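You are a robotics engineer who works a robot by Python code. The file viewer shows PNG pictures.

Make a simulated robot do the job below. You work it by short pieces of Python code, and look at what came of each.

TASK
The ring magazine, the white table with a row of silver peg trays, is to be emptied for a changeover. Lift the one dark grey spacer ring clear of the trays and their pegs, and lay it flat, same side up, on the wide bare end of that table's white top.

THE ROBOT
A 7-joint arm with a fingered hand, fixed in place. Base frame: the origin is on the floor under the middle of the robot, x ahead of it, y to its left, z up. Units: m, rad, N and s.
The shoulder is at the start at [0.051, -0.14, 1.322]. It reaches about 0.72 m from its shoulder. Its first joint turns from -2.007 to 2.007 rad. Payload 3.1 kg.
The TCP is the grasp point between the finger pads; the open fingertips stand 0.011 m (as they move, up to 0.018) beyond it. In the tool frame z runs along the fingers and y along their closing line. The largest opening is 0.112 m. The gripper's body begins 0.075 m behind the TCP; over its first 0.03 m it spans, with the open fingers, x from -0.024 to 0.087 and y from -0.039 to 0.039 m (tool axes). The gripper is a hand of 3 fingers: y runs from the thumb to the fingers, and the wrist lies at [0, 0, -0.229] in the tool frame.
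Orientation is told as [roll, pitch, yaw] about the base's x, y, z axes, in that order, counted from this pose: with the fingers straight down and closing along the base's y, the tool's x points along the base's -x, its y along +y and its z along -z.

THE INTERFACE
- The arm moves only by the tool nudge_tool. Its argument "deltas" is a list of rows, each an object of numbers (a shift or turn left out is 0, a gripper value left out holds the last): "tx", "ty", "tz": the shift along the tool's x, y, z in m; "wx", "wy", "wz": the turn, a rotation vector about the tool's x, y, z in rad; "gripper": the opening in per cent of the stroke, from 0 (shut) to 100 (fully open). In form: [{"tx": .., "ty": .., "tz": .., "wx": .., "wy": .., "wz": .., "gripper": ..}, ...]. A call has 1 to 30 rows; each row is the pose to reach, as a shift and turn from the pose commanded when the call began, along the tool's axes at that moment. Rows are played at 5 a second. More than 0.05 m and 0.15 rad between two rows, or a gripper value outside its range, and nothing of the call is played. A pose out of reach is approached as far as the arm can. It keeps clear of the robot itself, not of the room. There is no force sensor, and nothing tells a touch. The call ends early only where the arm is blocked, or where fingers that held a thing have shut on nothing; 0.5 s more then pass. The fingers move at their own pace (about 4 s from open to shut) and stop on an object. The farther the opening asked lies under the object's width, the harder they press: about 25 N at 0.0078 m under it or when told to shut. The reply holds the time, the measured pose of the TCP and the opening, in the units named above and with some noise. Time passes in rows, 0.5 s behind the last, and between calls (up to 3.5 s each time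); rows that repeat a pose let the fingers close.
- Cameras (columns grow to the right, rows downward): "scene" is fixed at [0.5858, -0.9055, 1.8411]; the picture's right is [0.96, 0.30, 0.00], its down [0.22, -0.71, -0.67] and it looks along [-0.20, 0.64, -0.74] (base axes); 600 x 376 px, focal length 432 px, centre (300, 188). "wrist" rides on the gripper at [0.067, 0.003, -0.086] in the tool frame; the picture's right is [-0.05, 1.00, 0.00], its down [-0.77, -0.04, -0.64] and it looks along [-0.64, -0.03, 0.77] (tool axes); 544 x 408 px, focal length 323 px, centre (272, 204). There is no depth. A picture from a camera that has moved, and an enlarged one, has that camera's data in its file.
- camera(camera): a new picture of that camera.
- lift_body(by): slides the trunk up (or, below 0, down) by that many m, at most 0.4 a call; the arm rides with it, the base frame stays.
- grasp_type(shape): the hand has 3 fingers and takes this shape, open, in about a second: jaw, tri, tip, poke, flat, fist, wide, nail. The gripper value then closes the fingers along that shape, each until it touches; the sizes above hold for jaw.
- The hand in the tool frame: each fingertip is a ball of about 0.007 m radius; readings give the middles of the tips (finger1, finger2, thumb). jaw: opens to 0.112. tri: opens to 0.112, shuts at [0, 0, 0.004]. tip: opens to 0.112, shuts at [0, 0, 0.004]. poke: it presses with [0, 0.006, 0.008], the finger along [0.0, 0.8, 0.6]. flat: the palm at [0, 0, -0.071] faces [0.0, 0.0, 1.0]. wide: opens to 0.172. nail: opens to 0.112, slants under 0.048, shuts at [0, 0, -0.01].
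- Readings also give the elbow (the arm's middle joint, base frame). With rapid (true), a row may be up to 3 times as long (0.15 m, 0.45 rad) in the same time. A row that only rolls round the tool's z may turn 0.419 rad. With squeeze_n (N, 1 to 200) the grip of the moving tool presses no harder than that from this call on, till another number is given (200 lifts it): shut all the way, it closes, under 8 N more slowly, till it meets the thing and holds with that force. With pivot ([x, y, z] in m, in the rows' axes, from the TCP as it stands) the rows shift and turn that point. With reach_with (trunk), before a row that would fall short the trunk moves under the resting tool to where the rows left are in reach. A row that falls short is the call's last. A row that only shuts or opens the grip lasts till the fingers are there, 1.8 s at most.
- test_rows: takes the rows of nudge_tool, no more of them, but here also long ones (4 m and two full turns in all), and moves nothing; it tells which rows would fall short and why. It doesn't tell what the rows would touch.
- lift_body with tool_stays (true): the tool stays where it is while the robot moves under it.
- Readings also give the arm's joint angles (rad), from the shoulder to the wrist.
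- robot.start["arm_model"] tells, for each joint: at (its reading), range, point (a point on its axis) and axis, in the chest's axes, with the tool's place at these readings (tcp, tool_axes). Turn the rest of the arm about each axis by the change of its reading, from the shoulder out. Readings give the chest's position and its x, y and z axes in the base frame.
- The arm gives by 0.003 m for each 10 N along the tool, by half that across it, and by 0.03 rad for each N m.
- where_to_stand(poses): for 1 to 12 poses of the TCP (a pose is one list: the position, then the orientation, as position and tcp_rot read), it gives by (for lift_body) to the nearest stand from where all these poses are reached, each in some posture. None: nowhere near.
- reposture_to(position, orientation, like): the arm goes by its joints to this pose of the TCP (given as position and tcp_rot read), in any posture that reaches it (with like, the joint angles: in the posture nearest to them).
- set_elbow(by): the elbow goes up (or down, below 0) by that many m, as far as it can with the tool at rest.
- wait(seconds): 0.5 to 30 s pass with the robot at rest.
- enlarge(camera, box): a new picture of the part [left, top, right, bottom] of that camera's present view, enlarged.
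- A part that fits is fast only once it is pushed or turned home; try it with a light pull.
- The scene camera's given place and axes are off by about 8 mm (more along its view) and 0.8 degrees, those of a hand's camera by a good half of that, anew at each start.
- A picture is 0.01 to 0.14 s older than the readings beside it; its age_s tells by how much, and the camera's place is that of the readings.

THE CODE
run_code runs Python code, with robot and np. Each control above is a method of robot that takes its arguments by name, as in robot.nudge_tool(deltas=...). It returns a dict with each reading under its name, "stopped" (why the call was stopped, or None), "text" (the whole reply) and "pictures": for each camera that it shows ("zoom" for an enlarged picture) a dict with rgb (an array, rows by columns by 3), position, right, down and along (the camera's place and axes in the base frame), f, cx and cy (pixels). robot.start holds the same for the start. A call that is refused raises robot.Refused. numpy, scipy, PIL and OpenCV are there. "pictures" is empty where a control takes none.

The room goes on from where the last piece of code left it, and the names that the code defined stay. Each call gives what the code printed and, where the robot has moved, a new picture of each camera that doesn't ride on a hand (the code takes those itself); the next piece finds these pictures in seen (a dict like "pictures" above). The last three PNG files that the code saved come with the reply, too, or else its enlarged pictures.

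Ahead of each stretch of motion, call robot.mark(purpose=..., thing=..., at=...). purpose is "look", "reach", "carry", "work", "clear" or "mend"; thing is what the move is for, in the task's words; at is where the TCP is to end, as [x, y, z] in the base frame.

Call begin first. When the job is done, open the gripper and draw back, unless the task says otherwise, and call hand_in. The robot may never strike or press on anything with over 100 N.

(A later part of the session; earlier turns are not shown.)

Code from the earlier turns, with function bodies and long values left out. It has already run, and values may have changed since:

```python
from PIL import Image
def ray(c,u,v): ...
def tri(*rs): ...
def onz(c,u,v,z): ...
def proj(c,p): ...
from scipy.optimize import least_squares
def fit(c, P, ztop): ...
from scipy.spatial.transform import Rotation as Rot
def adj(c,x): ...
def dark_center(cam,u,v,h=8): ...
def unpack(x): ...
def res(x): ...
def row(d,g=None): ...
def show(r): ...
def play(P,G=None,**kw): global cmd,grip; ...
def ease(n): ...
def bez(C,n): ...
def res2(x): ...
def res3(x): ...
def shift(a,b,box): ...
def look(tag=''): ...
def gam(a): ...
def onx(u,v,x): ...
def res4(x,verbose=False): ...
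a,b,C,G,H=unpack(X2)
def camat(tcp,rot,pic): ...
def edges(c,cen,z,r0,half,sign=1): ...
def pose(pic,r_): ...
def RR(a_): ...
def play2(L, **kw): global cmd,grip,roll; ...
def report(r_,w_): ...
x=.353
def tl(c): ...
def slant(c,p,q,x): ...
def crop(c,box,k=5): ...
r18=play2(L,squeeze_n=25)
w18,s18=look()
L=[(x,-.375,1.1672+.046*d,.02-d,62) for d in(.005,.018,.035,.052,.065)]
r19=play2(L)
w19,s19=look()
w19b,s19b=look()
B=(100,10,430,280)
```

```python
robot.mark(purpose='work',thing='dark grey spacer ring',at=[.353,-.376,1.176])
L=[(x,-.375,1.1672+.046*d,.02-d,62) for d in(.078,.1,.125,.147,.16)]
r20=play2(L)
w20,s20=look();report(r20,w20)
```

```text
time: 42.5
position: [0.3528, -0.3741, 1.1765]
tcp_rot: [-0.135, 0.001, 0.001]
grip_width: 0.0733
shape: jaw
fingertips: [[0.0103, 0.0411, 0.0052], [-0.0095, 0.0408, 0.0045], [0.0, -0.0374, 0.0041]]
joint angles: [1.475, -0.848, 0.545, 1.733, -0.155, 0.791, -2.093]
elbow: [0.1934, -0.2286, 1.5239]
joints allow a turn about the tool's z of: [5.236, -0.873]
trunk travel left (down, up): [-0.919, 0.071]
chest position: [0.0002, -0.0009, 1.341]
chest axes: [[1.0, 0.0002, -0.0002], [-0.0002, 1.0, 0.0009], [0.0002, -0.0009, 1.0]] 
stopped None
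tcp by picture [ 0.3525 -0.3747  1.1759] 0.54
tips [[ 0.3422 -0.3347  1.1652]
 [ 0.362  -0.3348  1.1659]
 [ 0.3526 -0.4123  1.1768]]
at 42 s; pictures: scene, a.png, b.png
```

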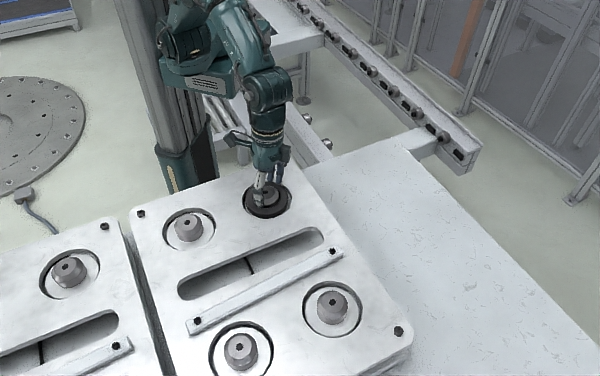

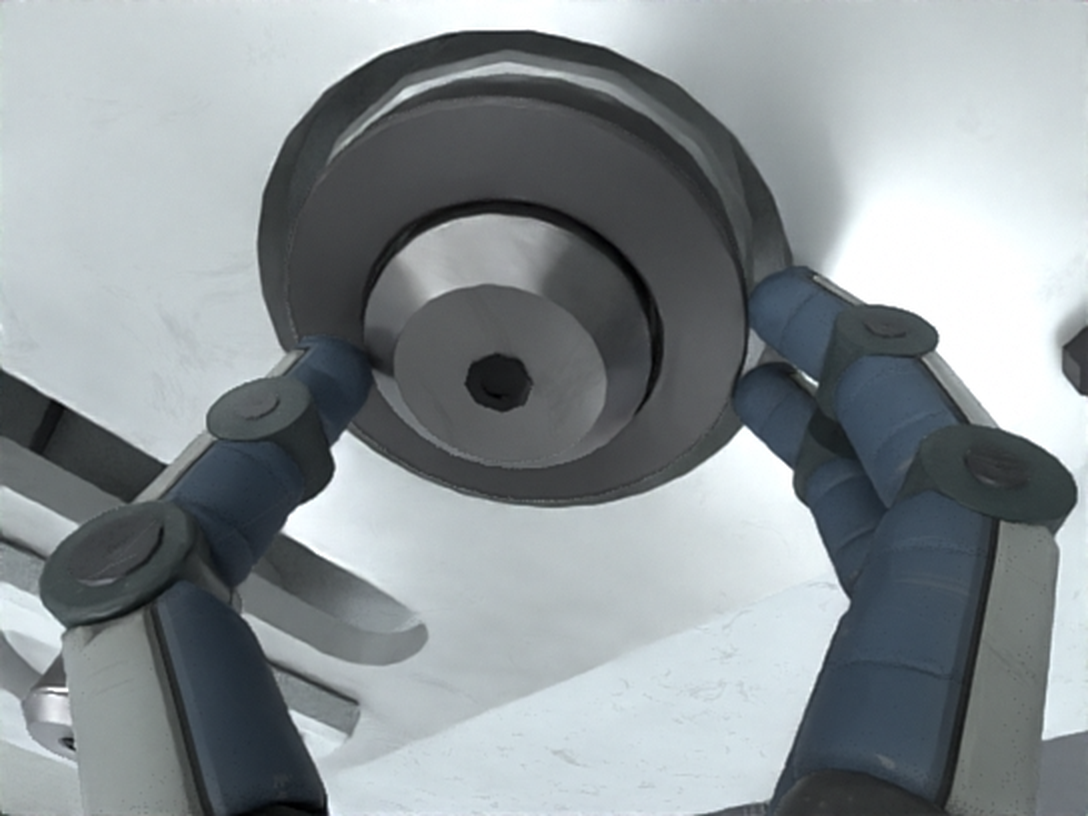

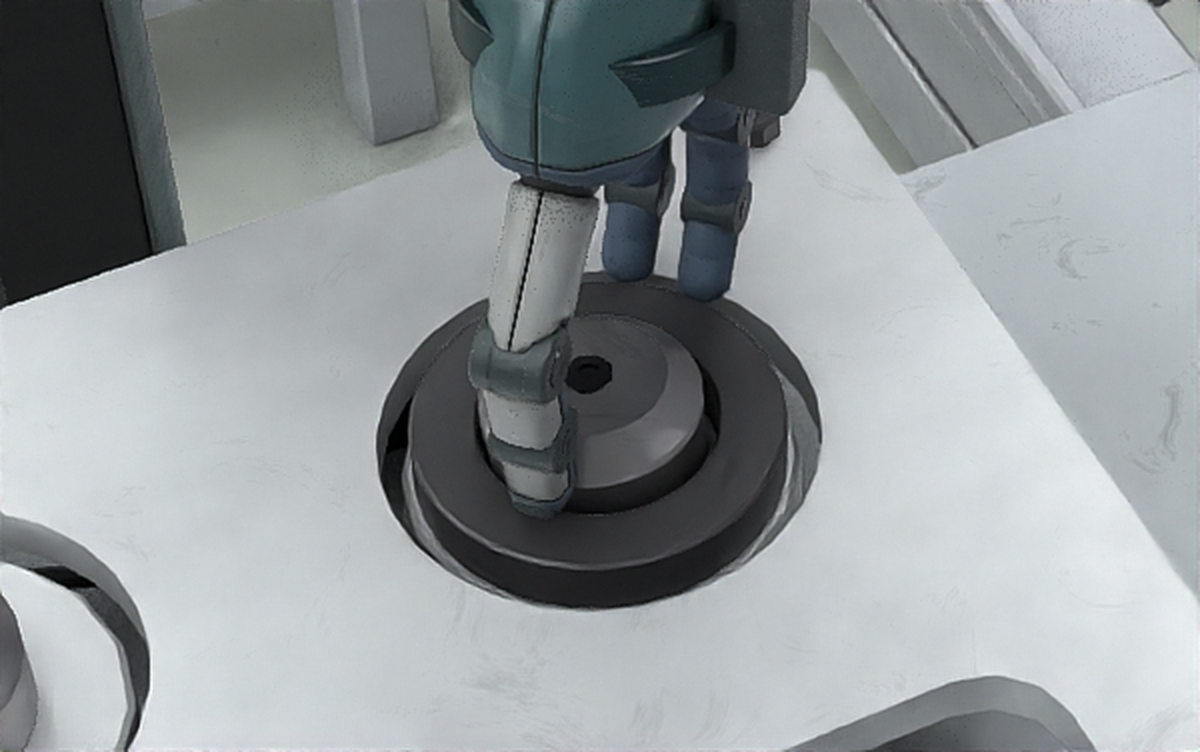

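```python
robot.mark(purpose='mend',thing='dark grey spacer ring',at=[.353,-.357,1.175])
L=[(x,-.3745,1.1765,-.125,72),(x,-.373,1.1765,-.09,72),(x,-.3715,1.1758,-.045,72),(x,-.3695,1.175,-.01,72),(x,-.3665,1.175,.01,72),(x,-.363,1.175,.02,72),(x,-.360,1.175,.02,72),(x,-.357,1.175,.02,72),(x,-.355,1.175,.02,72)]
r21=play2(L)
w21,s21=look();report(r21,w21)
```

```text
time: 44.6
position: [0.3531, -0.3568, 1.1764]
tcp_rot: [0.018, -0.001, 0.002]
grip_width: 0.0807
shape: jaw
fingertips: [[0.0098, 0.0474, 0.0047], [-0.0103, 0.0473, 0.0045], [-0.0001, -0.0499, 0.0028]]
joint angles: [1.468, -0.803, 0.572, 1.676, 0.017, 0.901, -2.248]
elbow: [0.1947, -0.2349, 1.522]
joints allow a turn about the tool's z of: [5.411, -0.698]
trunk travel left (down, up): [-0.919, 0.071]
chest position: [0.0011, -0.0011, 1.341]
chest axes: [[1.0, -0.0001, -0.0004], [0.0001, 1.0, 0.0016], [0.0004, -0.0016, 1.0]] 
stopped None
tcp by picture [ 0.3534 -0.3568  1.1751] 0.44
tips [[ 0.3435 -0.3093  1.1713]
 [ 0.3636 -0.3094  1.1715]
 [ 0.3536 -0.4066  1.1714]]
at 45 s; pictures: scene, a.png, b.png
```

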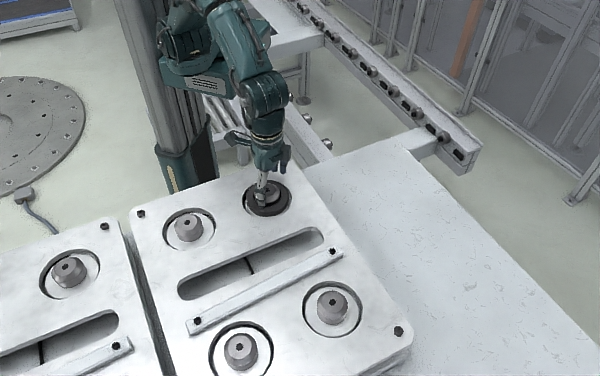

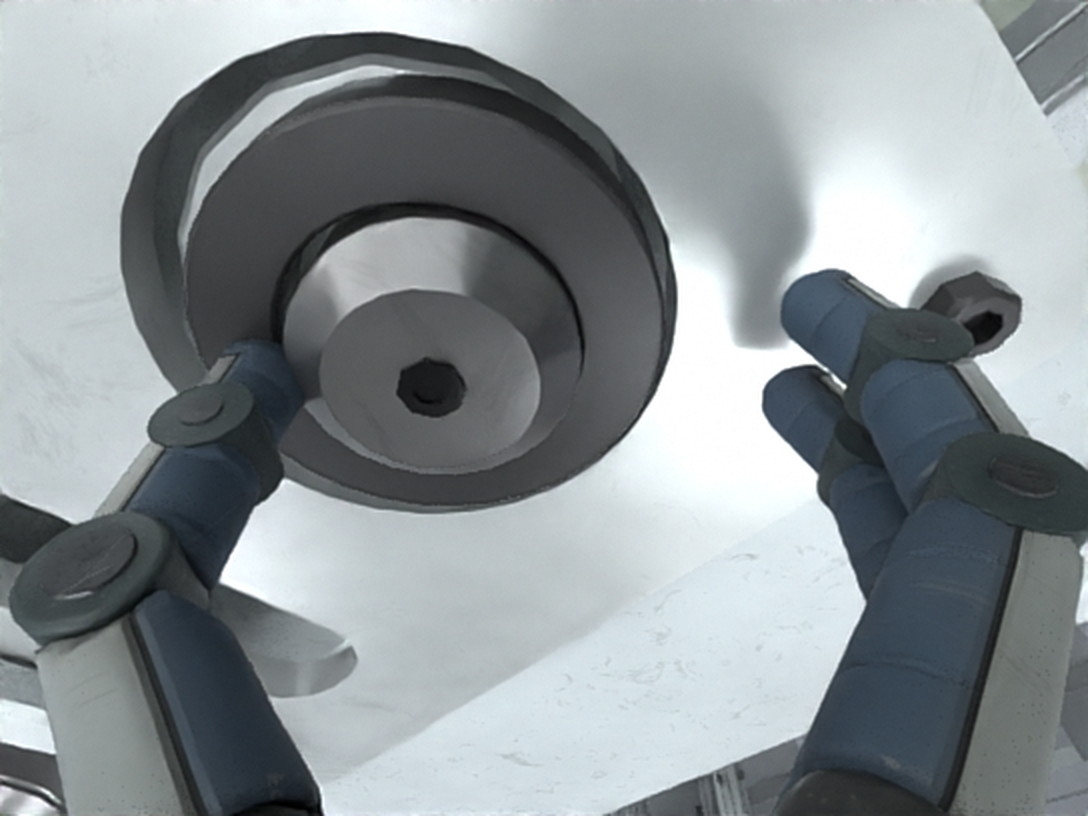

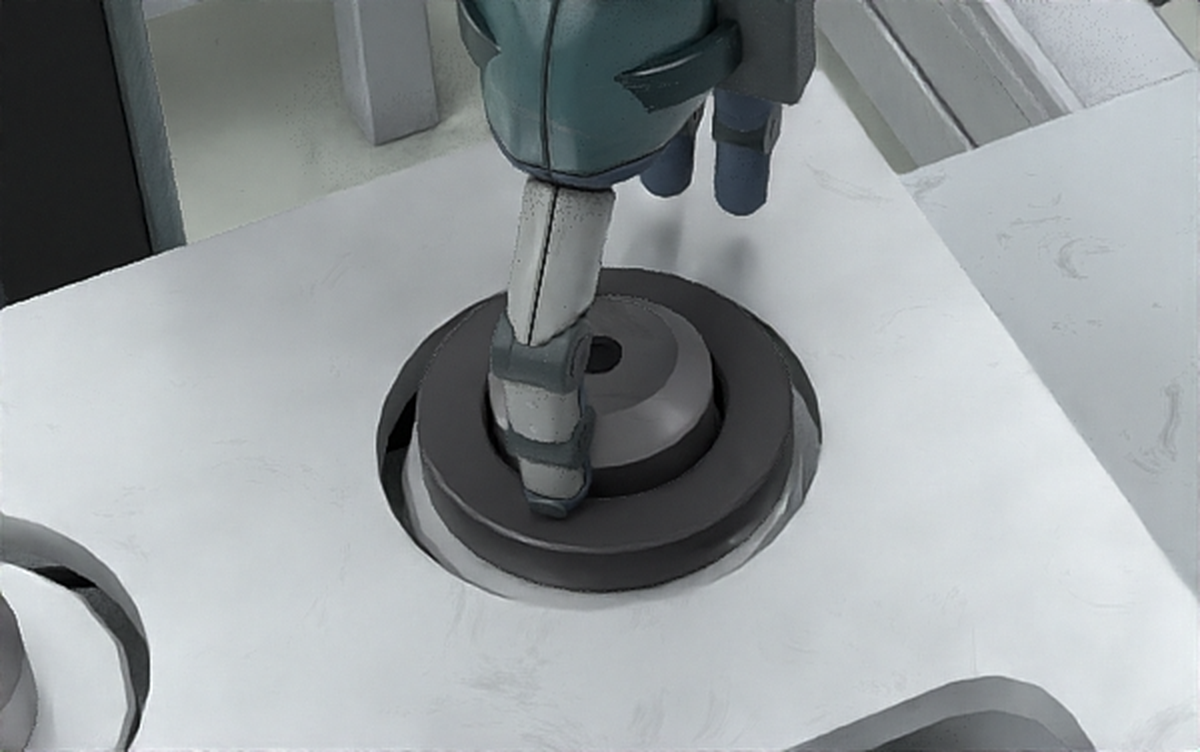

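```python
robot.mark(purpose='mend',thing='dark grey spacer ring',at=[.353,-.369,1.169])
L=[(x,-.3565,1.1757,.025,88),(x,-.361,1.1765,.04,88),(x,-.366,1.177,.058,88),(x,-.3685,1.176,.068,88),(x,-.3685,1.172,.07,88),(x,-.3683,1.1685,.07,88),(x,-.3683,1.1667,.07,88)]
r22=play2(L)
w22,s22=look();report(r22,w22)
```

```text
time: 46.2
position: [0.3523, -0.3689, 1.1687]
tcp_rot: [0.065, 0.001, 0.003]
grip_width: 0.0977
shape: jaw
fingertips: [[0.0097, 0.0561, 0.0037], [-0.0104, 0.0541, 0.0041], [-0.0005, -0.0573, 0.0031]]
joint angles: [1.457, -0.737, 0.646, 1.583, 0.059, 0.958, -2.33]
elbow: [0.203, -0.2521, 1.509]
joints allow a turn about the tool's z of: [5.585, -0.698]
trunk travel left (down, up): [-0.919, 0.071]
chest position: [-0.0009, -0.0014, 1.3423]
chest axes: [[1.0, 0.0001, -0.0004], [-0.0001, 1.0, 0.001], [0.0004, -0.001, 1.0]] 
stopped None
tcp by picture [ 0.3531 -0.3689  1.168 ] 0.28
tips [[ 0.3432 -0.3127  1.168 ]
 [ 0.3633 -0.3146  1.1674]
 [ 0.3538 -0.4259  1.1612]]
at 46 s; pictures: scene, a.png, b.png
```

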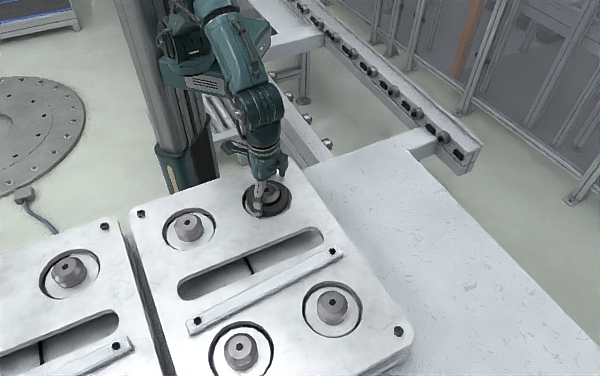

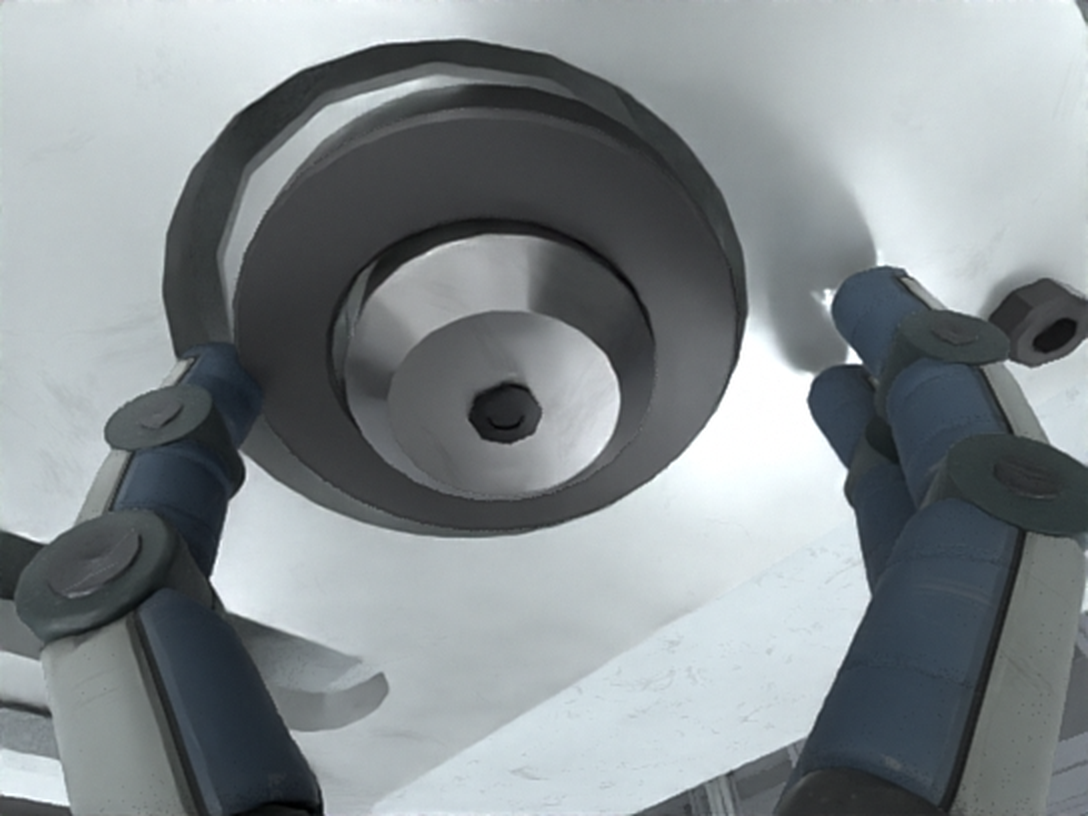

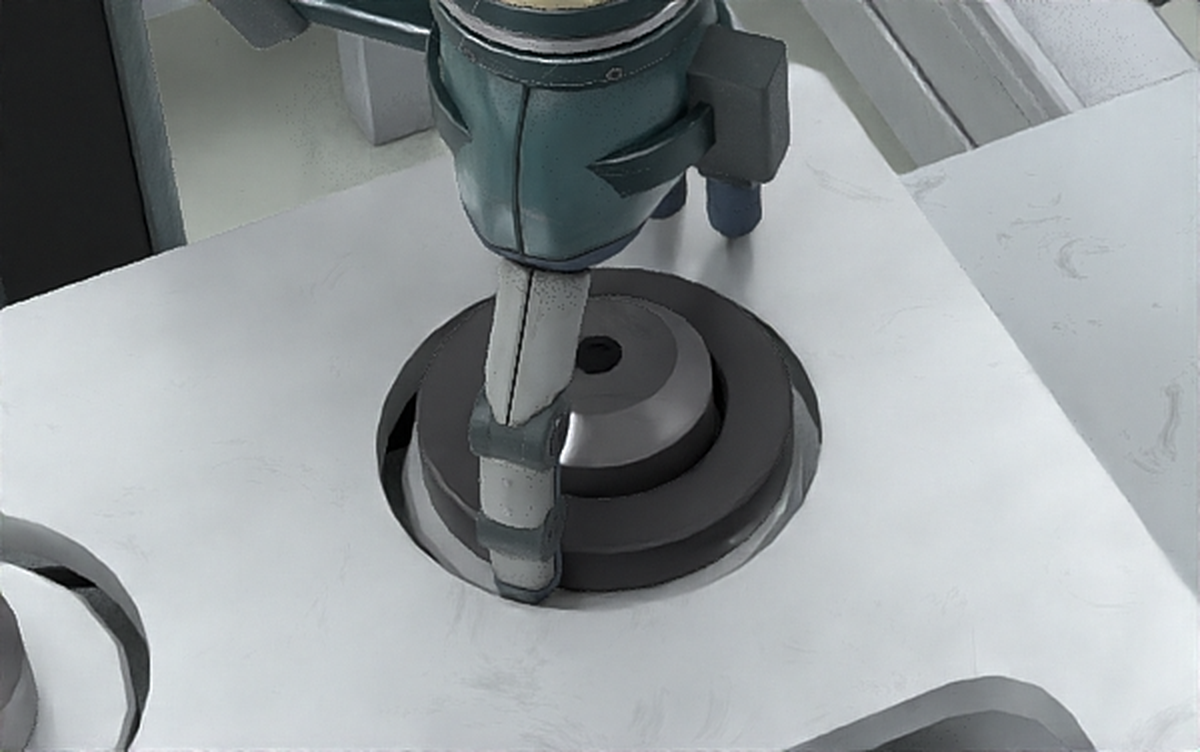

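```python
L=[(x,-.368,1.166,.083,88),(x,-.3677,1.165,.1,88),(x,-.3677,1.1643,.11,88)]
r23=play2(L)
w23,s23=look();report(r23,w23)
```

```text
time: 47.2
position: [0.3532, -0.3682, 1.1671]
tcp_rot: [0.099, -0.001, 0.007]
grip_width: 0.0978
shape: jaw
fingertips: [[0.0097, 0.0561, 0.0037], [-0.0104, 0.0541, 0.0041], [-0.0005, -0.0573, 0.0031]]
joint angles: [1.452, -0.716, 0.668, 1.55, 0.087, 0.993, -2.363]
elbow: [0.2043, -0.2561, 1.5067]
joints allow a turn about the tool's z of: [5.585, -0.698]
trunk travel left (down, up): [-0.919, 0.071]
chest position: [0.0009, 0.0001, 1.34]
chest axes: [[1.0, 0.0, 0.0001], [0.0, 1.0, 0.0006], [-0.0001, -0.0006, 1.0]] 
stopped None
tcp by picture [ 0.353  -0.3685  1.1675] 0.37
tips [[ 0.3429 -0.3124  1.1694]
 [ 0.363  -0.3142  1.1688]
 [ 0.3539 -0.4252  1.1588]]
at 47 s; pictures: scene, a.png, b.png
```

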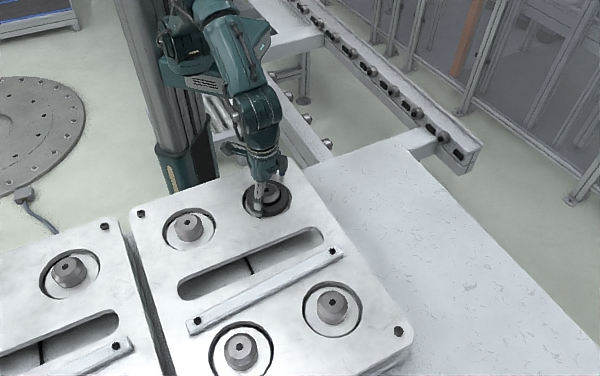

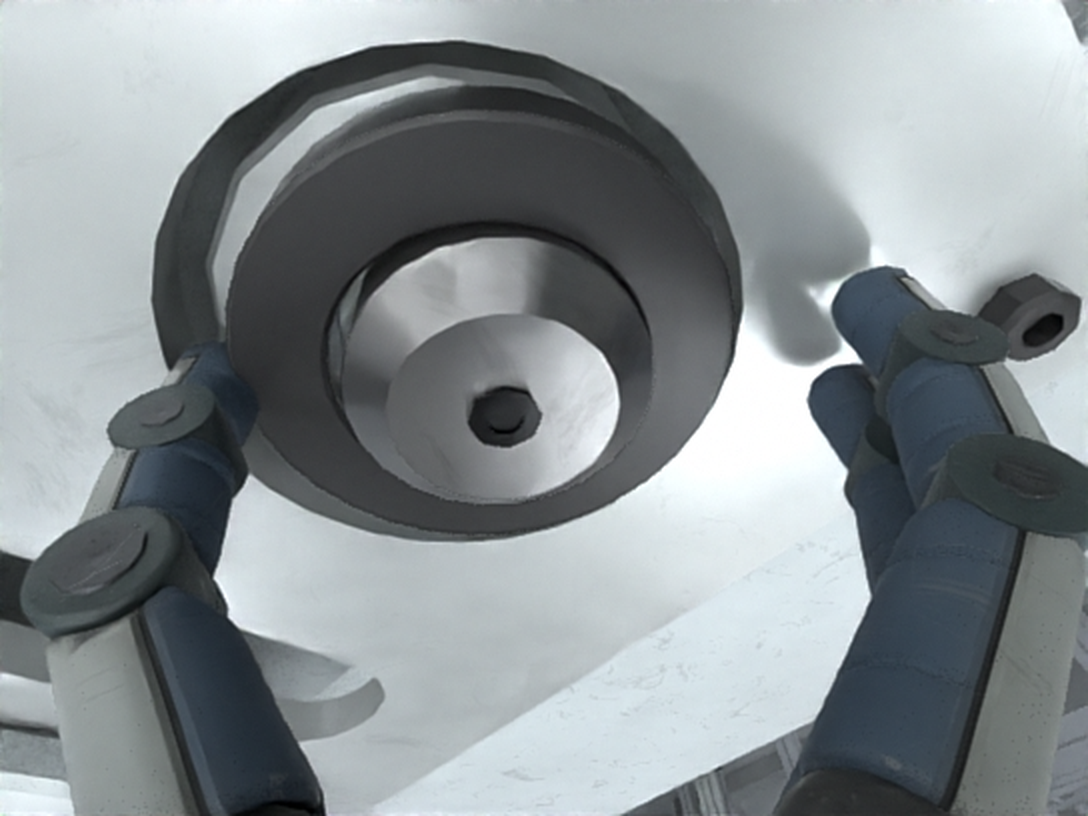

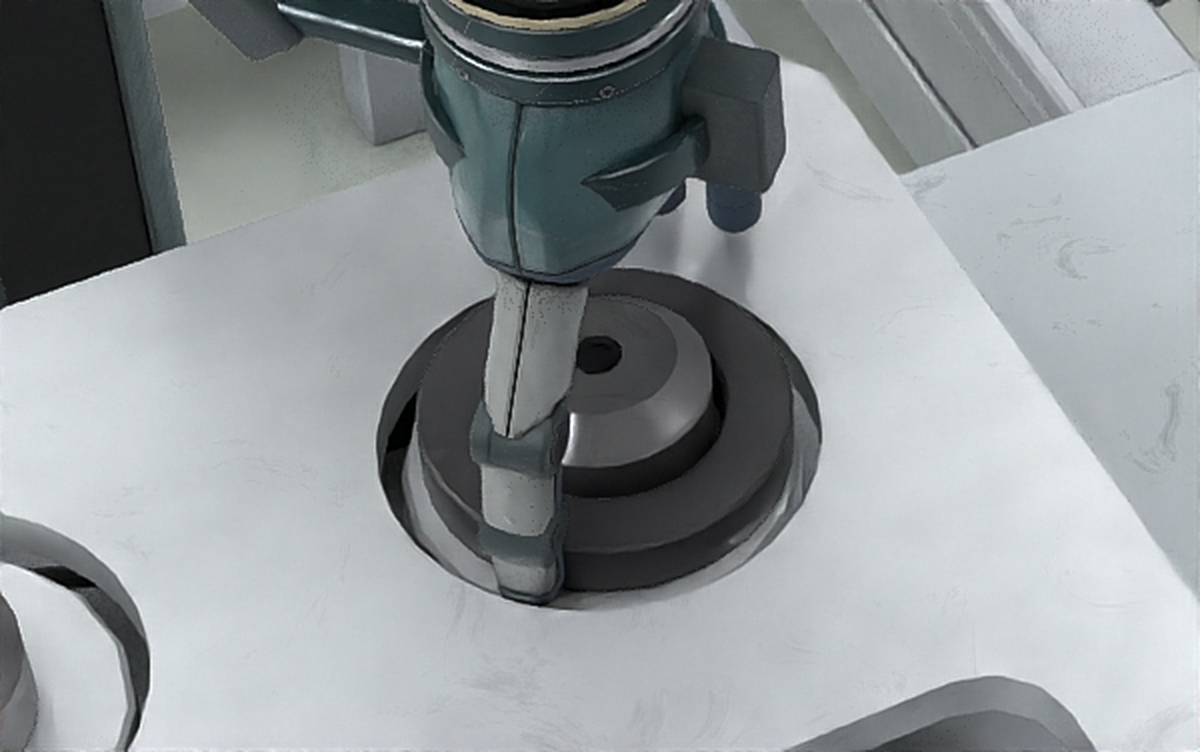

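```python
robot.mark(purpose='work',thing='dark grey spacer ring',at=[.353,-.370,1.172])
L=[(x,-.3677,1.165,.108,80),(x,-.3677,1.1658,.104,80)]+[(x,-.3677+.01*d,1.167+.036*d,.099-d,80) for d in(0,.02,.042,.06)]
r24=play2(L,squeeze_n=12)
w24,s24=look();report(r24,w24)
```

```text
time: 48.8
position: [0.3522, -0.3688, 1.1699]
tcp_rot: [0.041, -0.002, 0.001]
grip_width: 0.0884
shape: jaw
fingertips: [[0.0099, 0.0507, 0.0047], [-0.0111, 0.0509, 0.0049], [0.0004, -0.0568, 0.0017]]
joint angles: [1.461, -0.754, 0.618, 1.623, 0.038, 0.923, -2.3]
elbow: [0.2005, -0.245, 1.512]
joints allow a turn about the tool's z of: [5.585, -0.698]
trunk travel left (down, up): [-0.919, 0.071]
chest position: [0.0009, -0.0019, 1.3405]
chest axes: [[1.0, 0.0001, -0.0004], [-0.0001, 1.0, 0.0021], [0.0004, -0.0021, 1.0]] 
stopped None
tcp by picture [ 0.352  -0.369   1.1695] 0.4
tips [[ 0.342  -0.3181  1.1668]
 [ 0.363  -0.3179  1.1667]
 [ 0.3516 -0.4256  1.1654]]
at 49 s; pictures: scene, a.png, b.png
```

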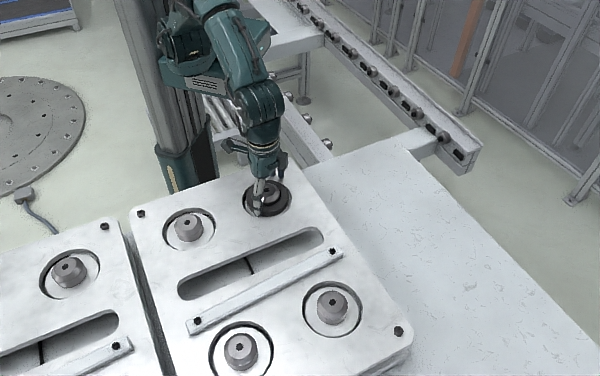

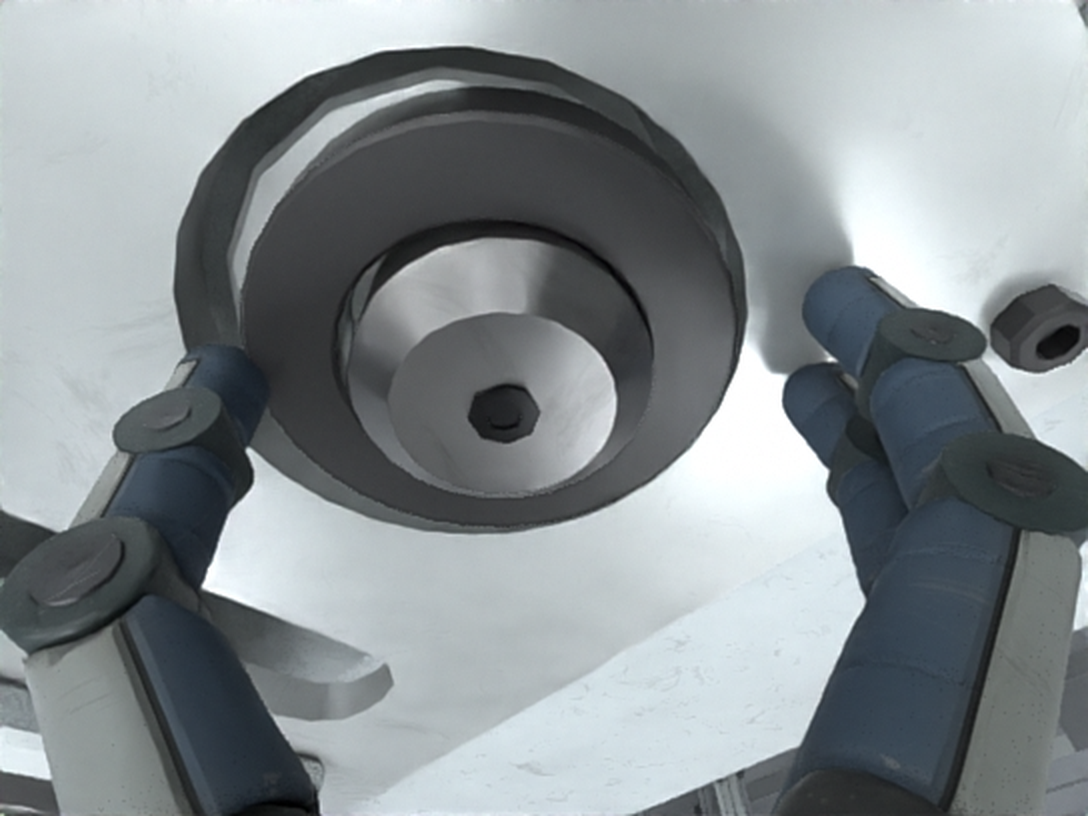

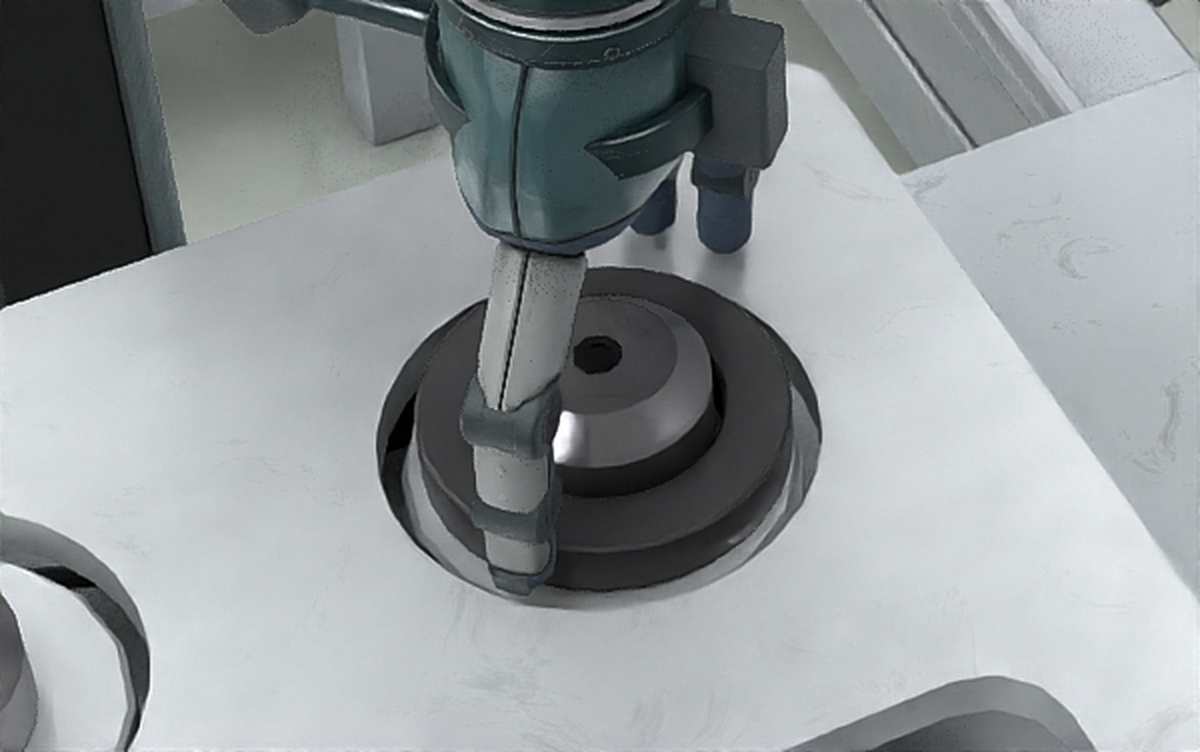

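```python
robot.mark(purpose='mend',thing='dark grey spacer ring',at=[.353,-.375,1.166])
L=[(x,-.3682,1.1688,.055,88),(x,-.3682,1.1675,.075,88),(x,-.368,1.1655,.1,88),(x,-.3678,1.1638,.115,88),(x,-.3678,1.163,.118,88),
   (x,-.3684,1.1628,.112,84),(x,-.3696,1.1626,.102,80),(x,-.371,1.1623,.093,76),(x,-.372,1.162,.088,70),(x,-.372,1.162,.088,55),(x,-.372,1.162,.088,55)]
r25=play2(L,squeeze_n=200)
w25,s25=look();report(r25,w25)
```

```text
time: 51.1
position: [0.3521, -0.3756, 1.1658]
tcp_rot: [0.101, -0.003, 0.003]
grip_width: 0.0814
shape: jaw
fingertips: [[0.0106, 0.0452, 0.0062], [-0.0103, 0.0449, 0.0056], [0.0002, -0.049, 0.0039]]
joint angles: [1.447, -0.698, 0.679, 1.536, 0.087, 0.997, -2.372]
elbow: [0.2067, -0.2565, 1.5011]
joints allow a turn about the tool's z of: [5.585, -0.698]
trunk travel left (down, up): [-0.919, 0.071]
chest position: [0.0004, -0.0046, 1.3409]
chest axes: [[1.0, 0.0, 0.0001], [0.0, 1.0, 0.0025], [-0.0001, -0.0025, 1.0]] 
stopped None
tcp by picture [ 0.3525 -0.3757  1.1655] 0.29
tips [[ 0.3418 -0.3301  1.1639]
 [ 0.3627 -0.3304  1.1645]
 [ 0.3525 -0.4241  1.1567]]
at 51 s; pictures: scene, a.png, b.png
```

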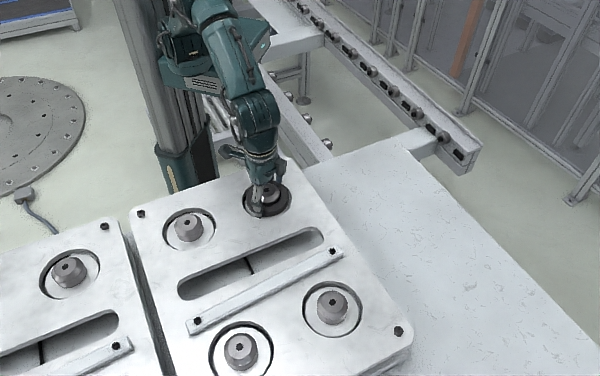

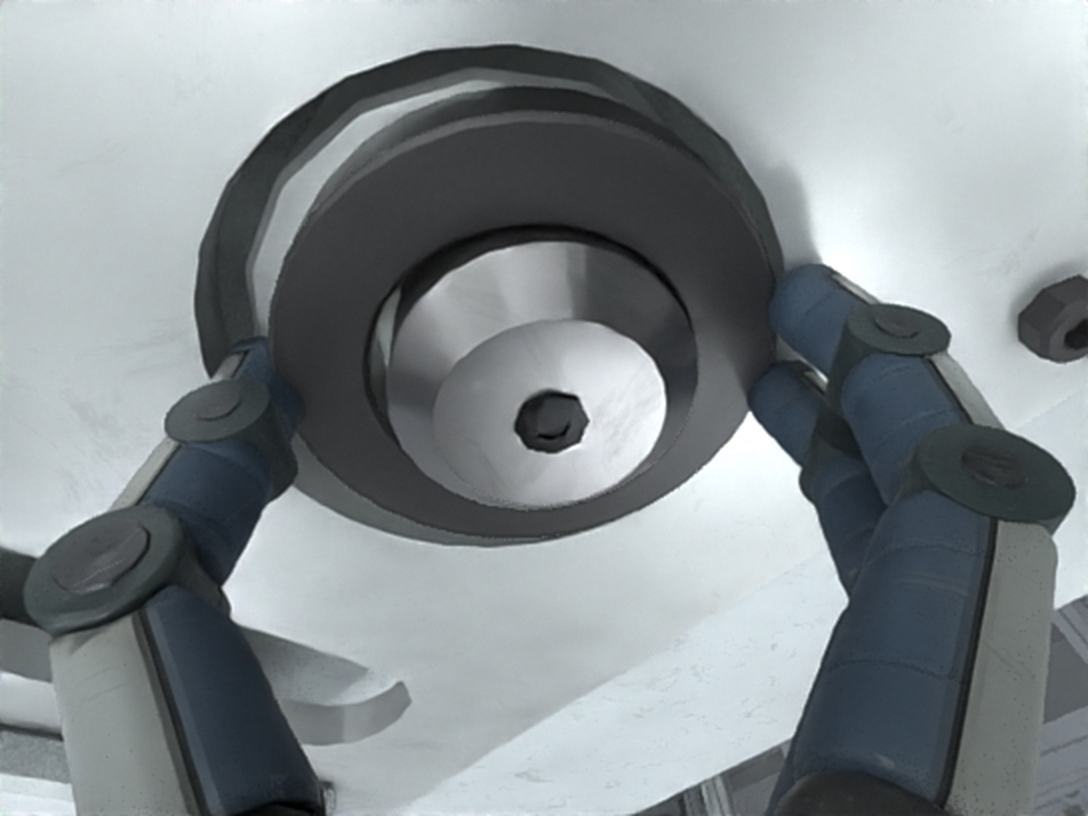

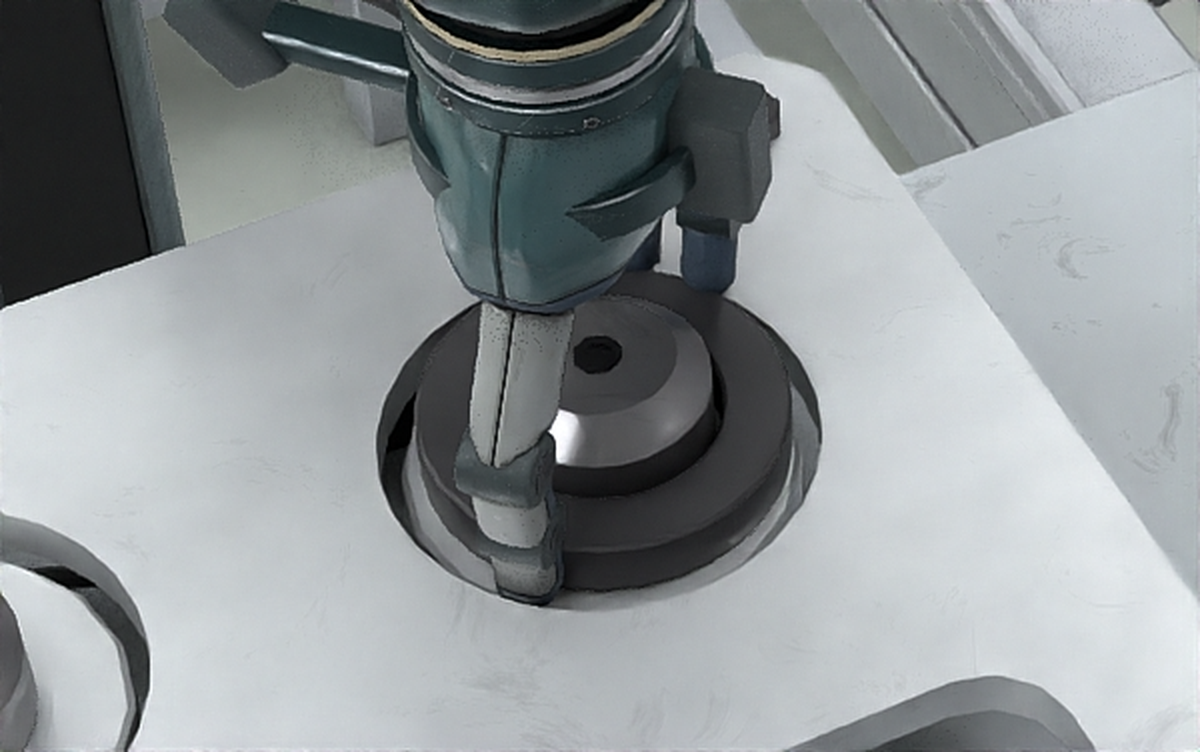

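```python
robot.mark(purpose='work',thing='dark grey spacer ring',at=[.353,-.393,1.173])
L=[(x,y,1.162+.0079*f,.088-.16*f,55) for f,y in((.25,-.372),(.6,-.372),(.9,-.374),(1,-.380),(1,-.388),(1,-.394))]
r26=play2(L)
w26,s26=look();report(r26,w26)
```

```text
time: 52.7
position: [0.3523, -0.3921, 1.1702]
tcp_rot: [-0.054, 0.0, 0.003]
grip_width: 0.0799
shape: jaw
fingertips: [[0.01, 0.0479, 0.0052], [-0.0095, 0.0472, 0.0051], [0.0, -0.0458, 0.0042]]
joint angles: [1.482, -0.775, 0.637, 1.578, -0.056, 0.89, -2.246]
elbow: [0.1967, -0.2457, 1.5068]
joints allow a turn about the tool's z of: [5.411, -0.698]
trunk travel left (down, up): [-0.919, 0.071]
chest position: [0.0008, -0.0011, 1.341]
chest axes: [[1.0, 0.0002, -0.0001], [-0.0002, 1.0, 0.0005], [0.0001, -0.0005, 1.0]] 
stopped None
tcp by picture [ 0.353  -0.393   1.1709] 0.4
tips [[ 0.3429 -0.3455  1.1631]
 [ 0.3624 -0.3461  1.1632]
 [ 0.3531 -0.439   1.1691]]
at 53 s; pictures: scene, a.png, b.png
```

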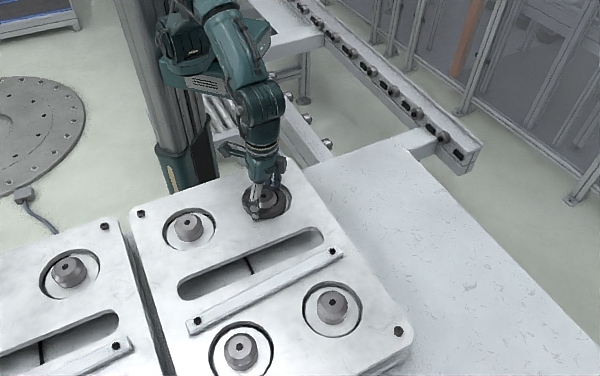

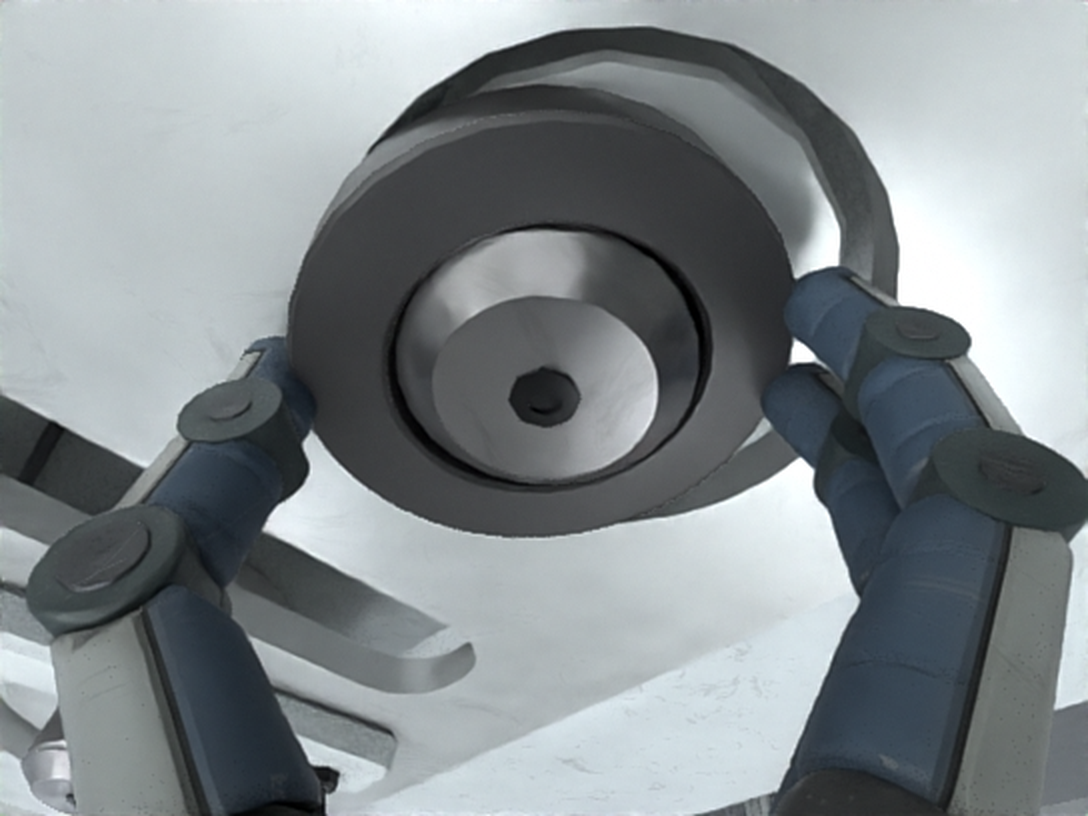

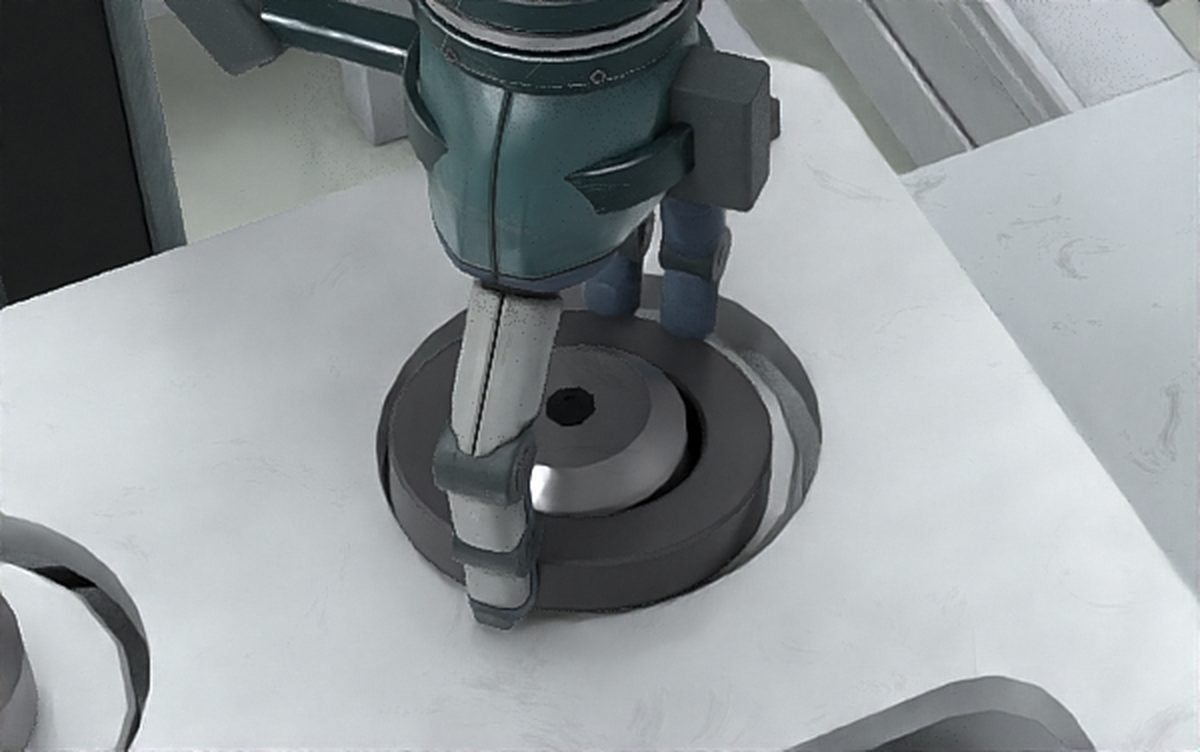

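```python
n1=robot.enlarge(camera='wrist',box=[92,6,452,276])['pictures']['zoom']
n2=robot.enlarge(camera='scene',box=[217,165,317,235])['pictures']['zoom']
Image.fromarray(gam(n1['rgb'])).resize((1632,1224),Image.LANCZOS).save('a.png')
Image.fromarray(gam(n2['rgb'])).resize((1200,752),Image.LANCZOS).save('b.png')
```

```text
at 53 s; pictures: a.png, b.png
```

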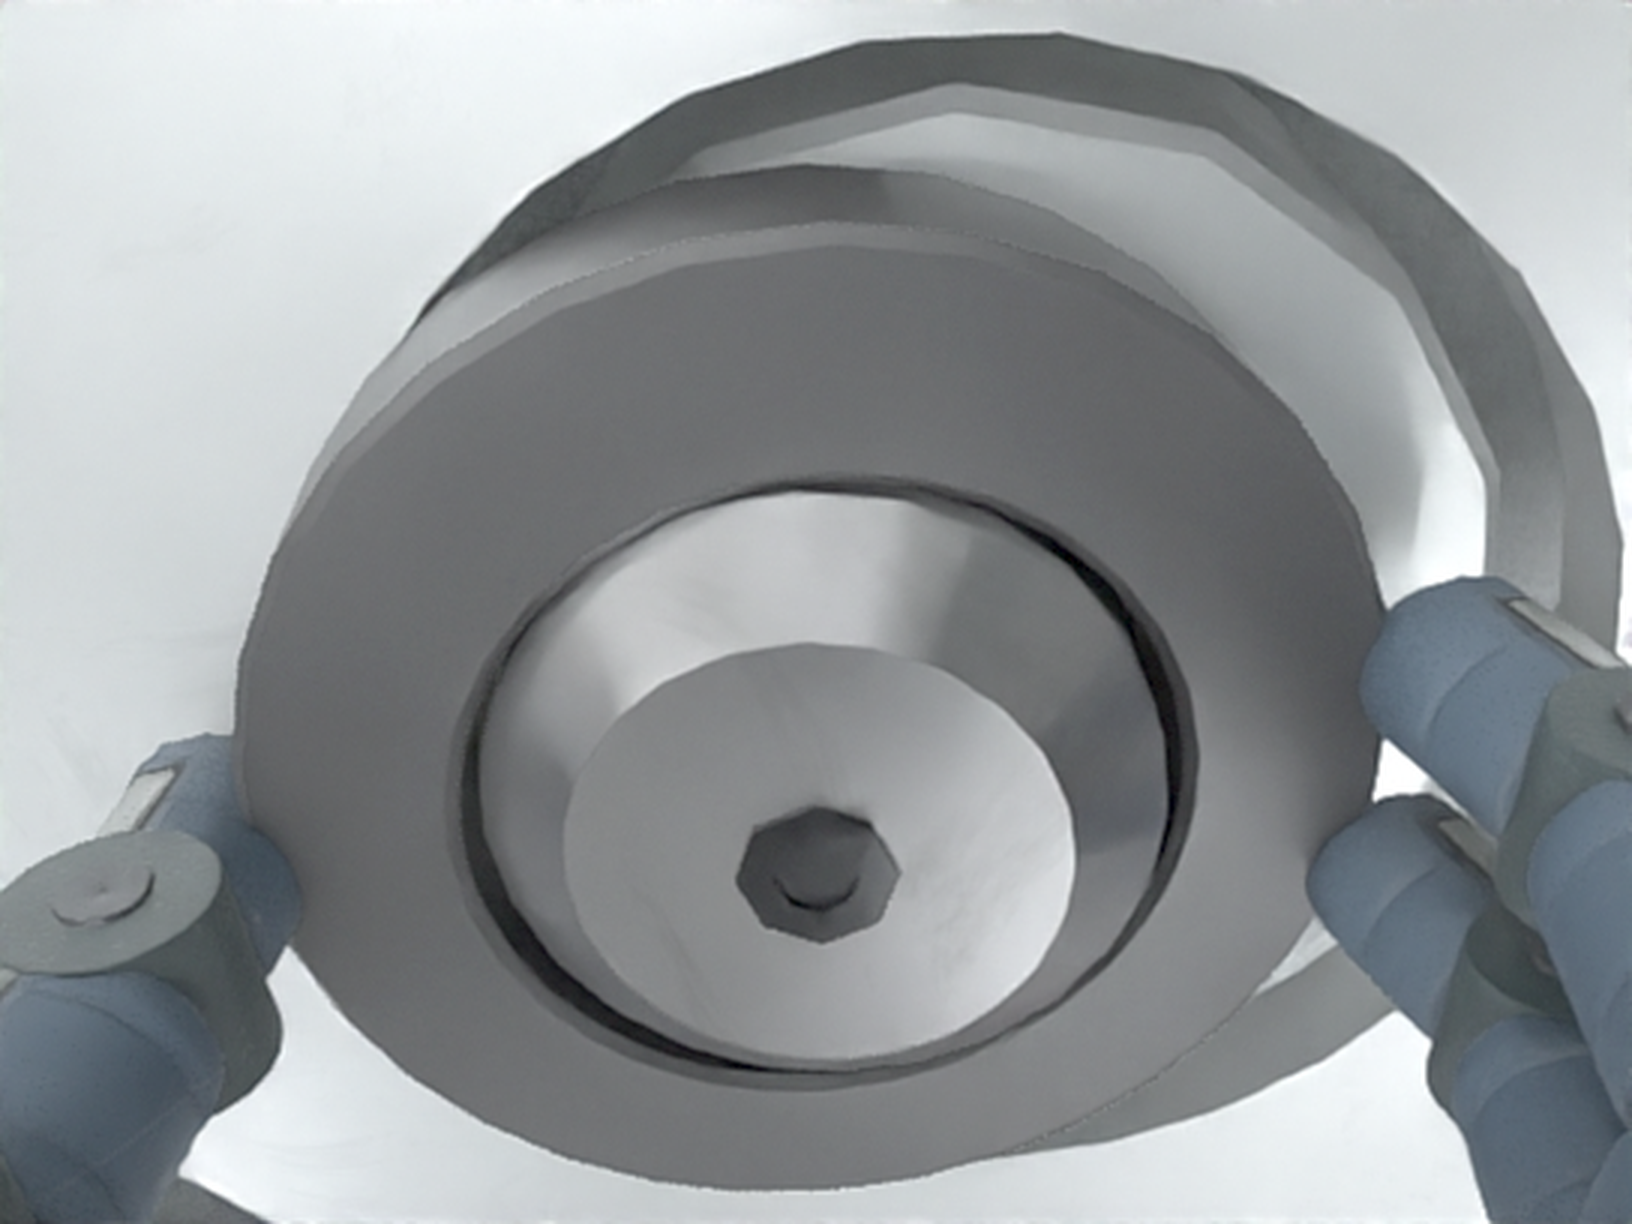

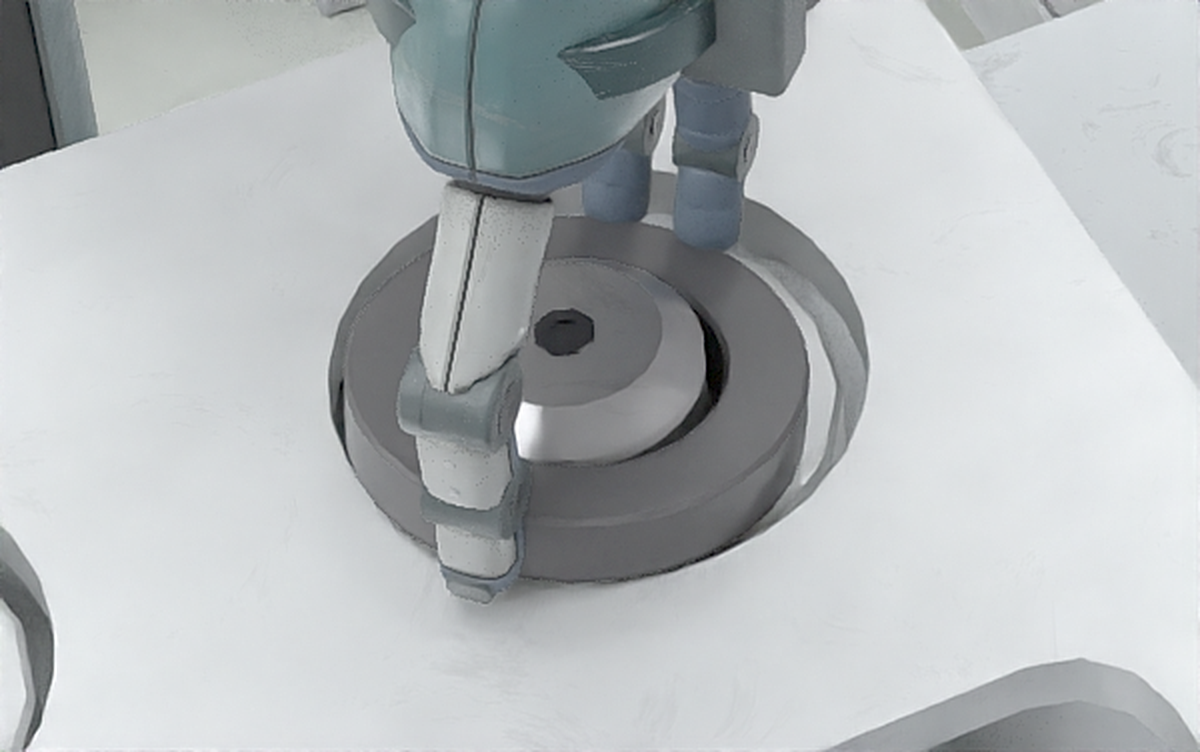

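```python
N1=[(234,730),(245,630),(275,550),(330,465),(430,363),(560,286),(690,240),(830,221),(970,231),(1100,273),(1220,345),(1310,435),(1365,530),(1380,770),(1290,935),(1200,1040),(1090,1113),(970,1163),(800,1190),(640,1174),(500,1125),(380,1050),(300,960)]
N2=[(345,375),(358,322),(400,268),(570,216),(660,225),(750,267),(795,322),(808,370),(795,425),(745,485),(670,518),(580,529),(400,480),(358,428)]
def ringfit(items,x0):
    def f(x):
        n=Rot.from_euler('xy',x[3:5]).apply([0,0,1]);r=[]
        for c,P,k in items:
            for u,v in P:
                o_,d=ray(c,u/k,v/k);p=o_+d*((x[:3]-o_)@n)/(d@n);r.append((np.linalg.norm(p-x[:3])-G['ring'][1])/.0003)
        return r
    o=least_squares(f,x0,x_scale=[.001]*3+[.02]*2);return o.x,np.std(o.fun)
t26,_=pose(w26,r26)
print(ringfit([(camat(t26,r26['tcp_rot'],n1),N1,3),(adj(n2,a),N2,2)],[.353,-.392,1.17,-.15,0]))
print(ringfit([(adj(n2,a),N2,2)],[.353,-.392,1.17,-.15,0]))
print('peg',onz(adj(n2,a),282,166,1.1783),tri(ray(adj(n2,a),282,166),ray(camat(t26,r26['tcp_rot'],n1),819/3,874/3)))
```

```text
(array([ 0.3531, -0.3927,  1.1693, -0.1363,  0.0119]), np.float64(0.9675462837747651))
(array([ 0.3528, -0.392 ,  1.1684, -0.1327,  0.0128]), np.float64(1.1225943396061235))
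peg [ 0.3509 -0.3924  1.1783] (array([ 0.3511, -0.3927,  1.1787]), [np.float64(1.894108727743894e-05), np.float64(1.8941087277505095e-05)])
at 53 s; pictures: none, as the robot has not moved
```

```python
robot.mark(purpose='reach',thing='dark grey spacer ring',at=[.353,-.393,1.1665])
L=[(x,-.394+.001*f,1.1699-.0047*f,-.072-.056*f,55) for f in(.1,.35,.65,.9,1)]
r27=play2(L,squeeze_n=3)
w27,s27=look();report(r27,w27)
```

```text
time: 54.1
position: [0.3531, -0.3929, 1.1671]
tcp_rot: [-0.126, 0.0, 0.002]
grip_width: 0.0853
shape: jaw
fingertips: [[0.0093, 0.0496, 0.0051], [-0.0101, 0.0484, 0.0046], [0.0001, -0.0488, 0.0034]]
joint angles: [1.489, -0.815, 0.616, 1.651, -0.136, 0.799, -2.154]
elbow: [0.1959, -0.2429, 1.5148]
joints allow a turn about the tool's z of: [5.411, -0.873]
trunk travel left (down, up): [-0.919, 0.071]
chest position: [0.0008, -0.0014, 1.341]
chest axes: [[1.0, 0.0, -0.0002], [0.0, 1.0, 0.0006], [0.0002, -0.0006, 1.0]] 
stopped None
tcp by picture [ 0.3522 -0.3937  1.1657] 0.46
tips [[ 0.3428 -0.3452  1.1544]
 [ 0.3623 -0.3463  1.1551]
 [ 0.3522 -0.4426  1.1685]]
at 54 s; pictures: scene, a.png, b.png
```

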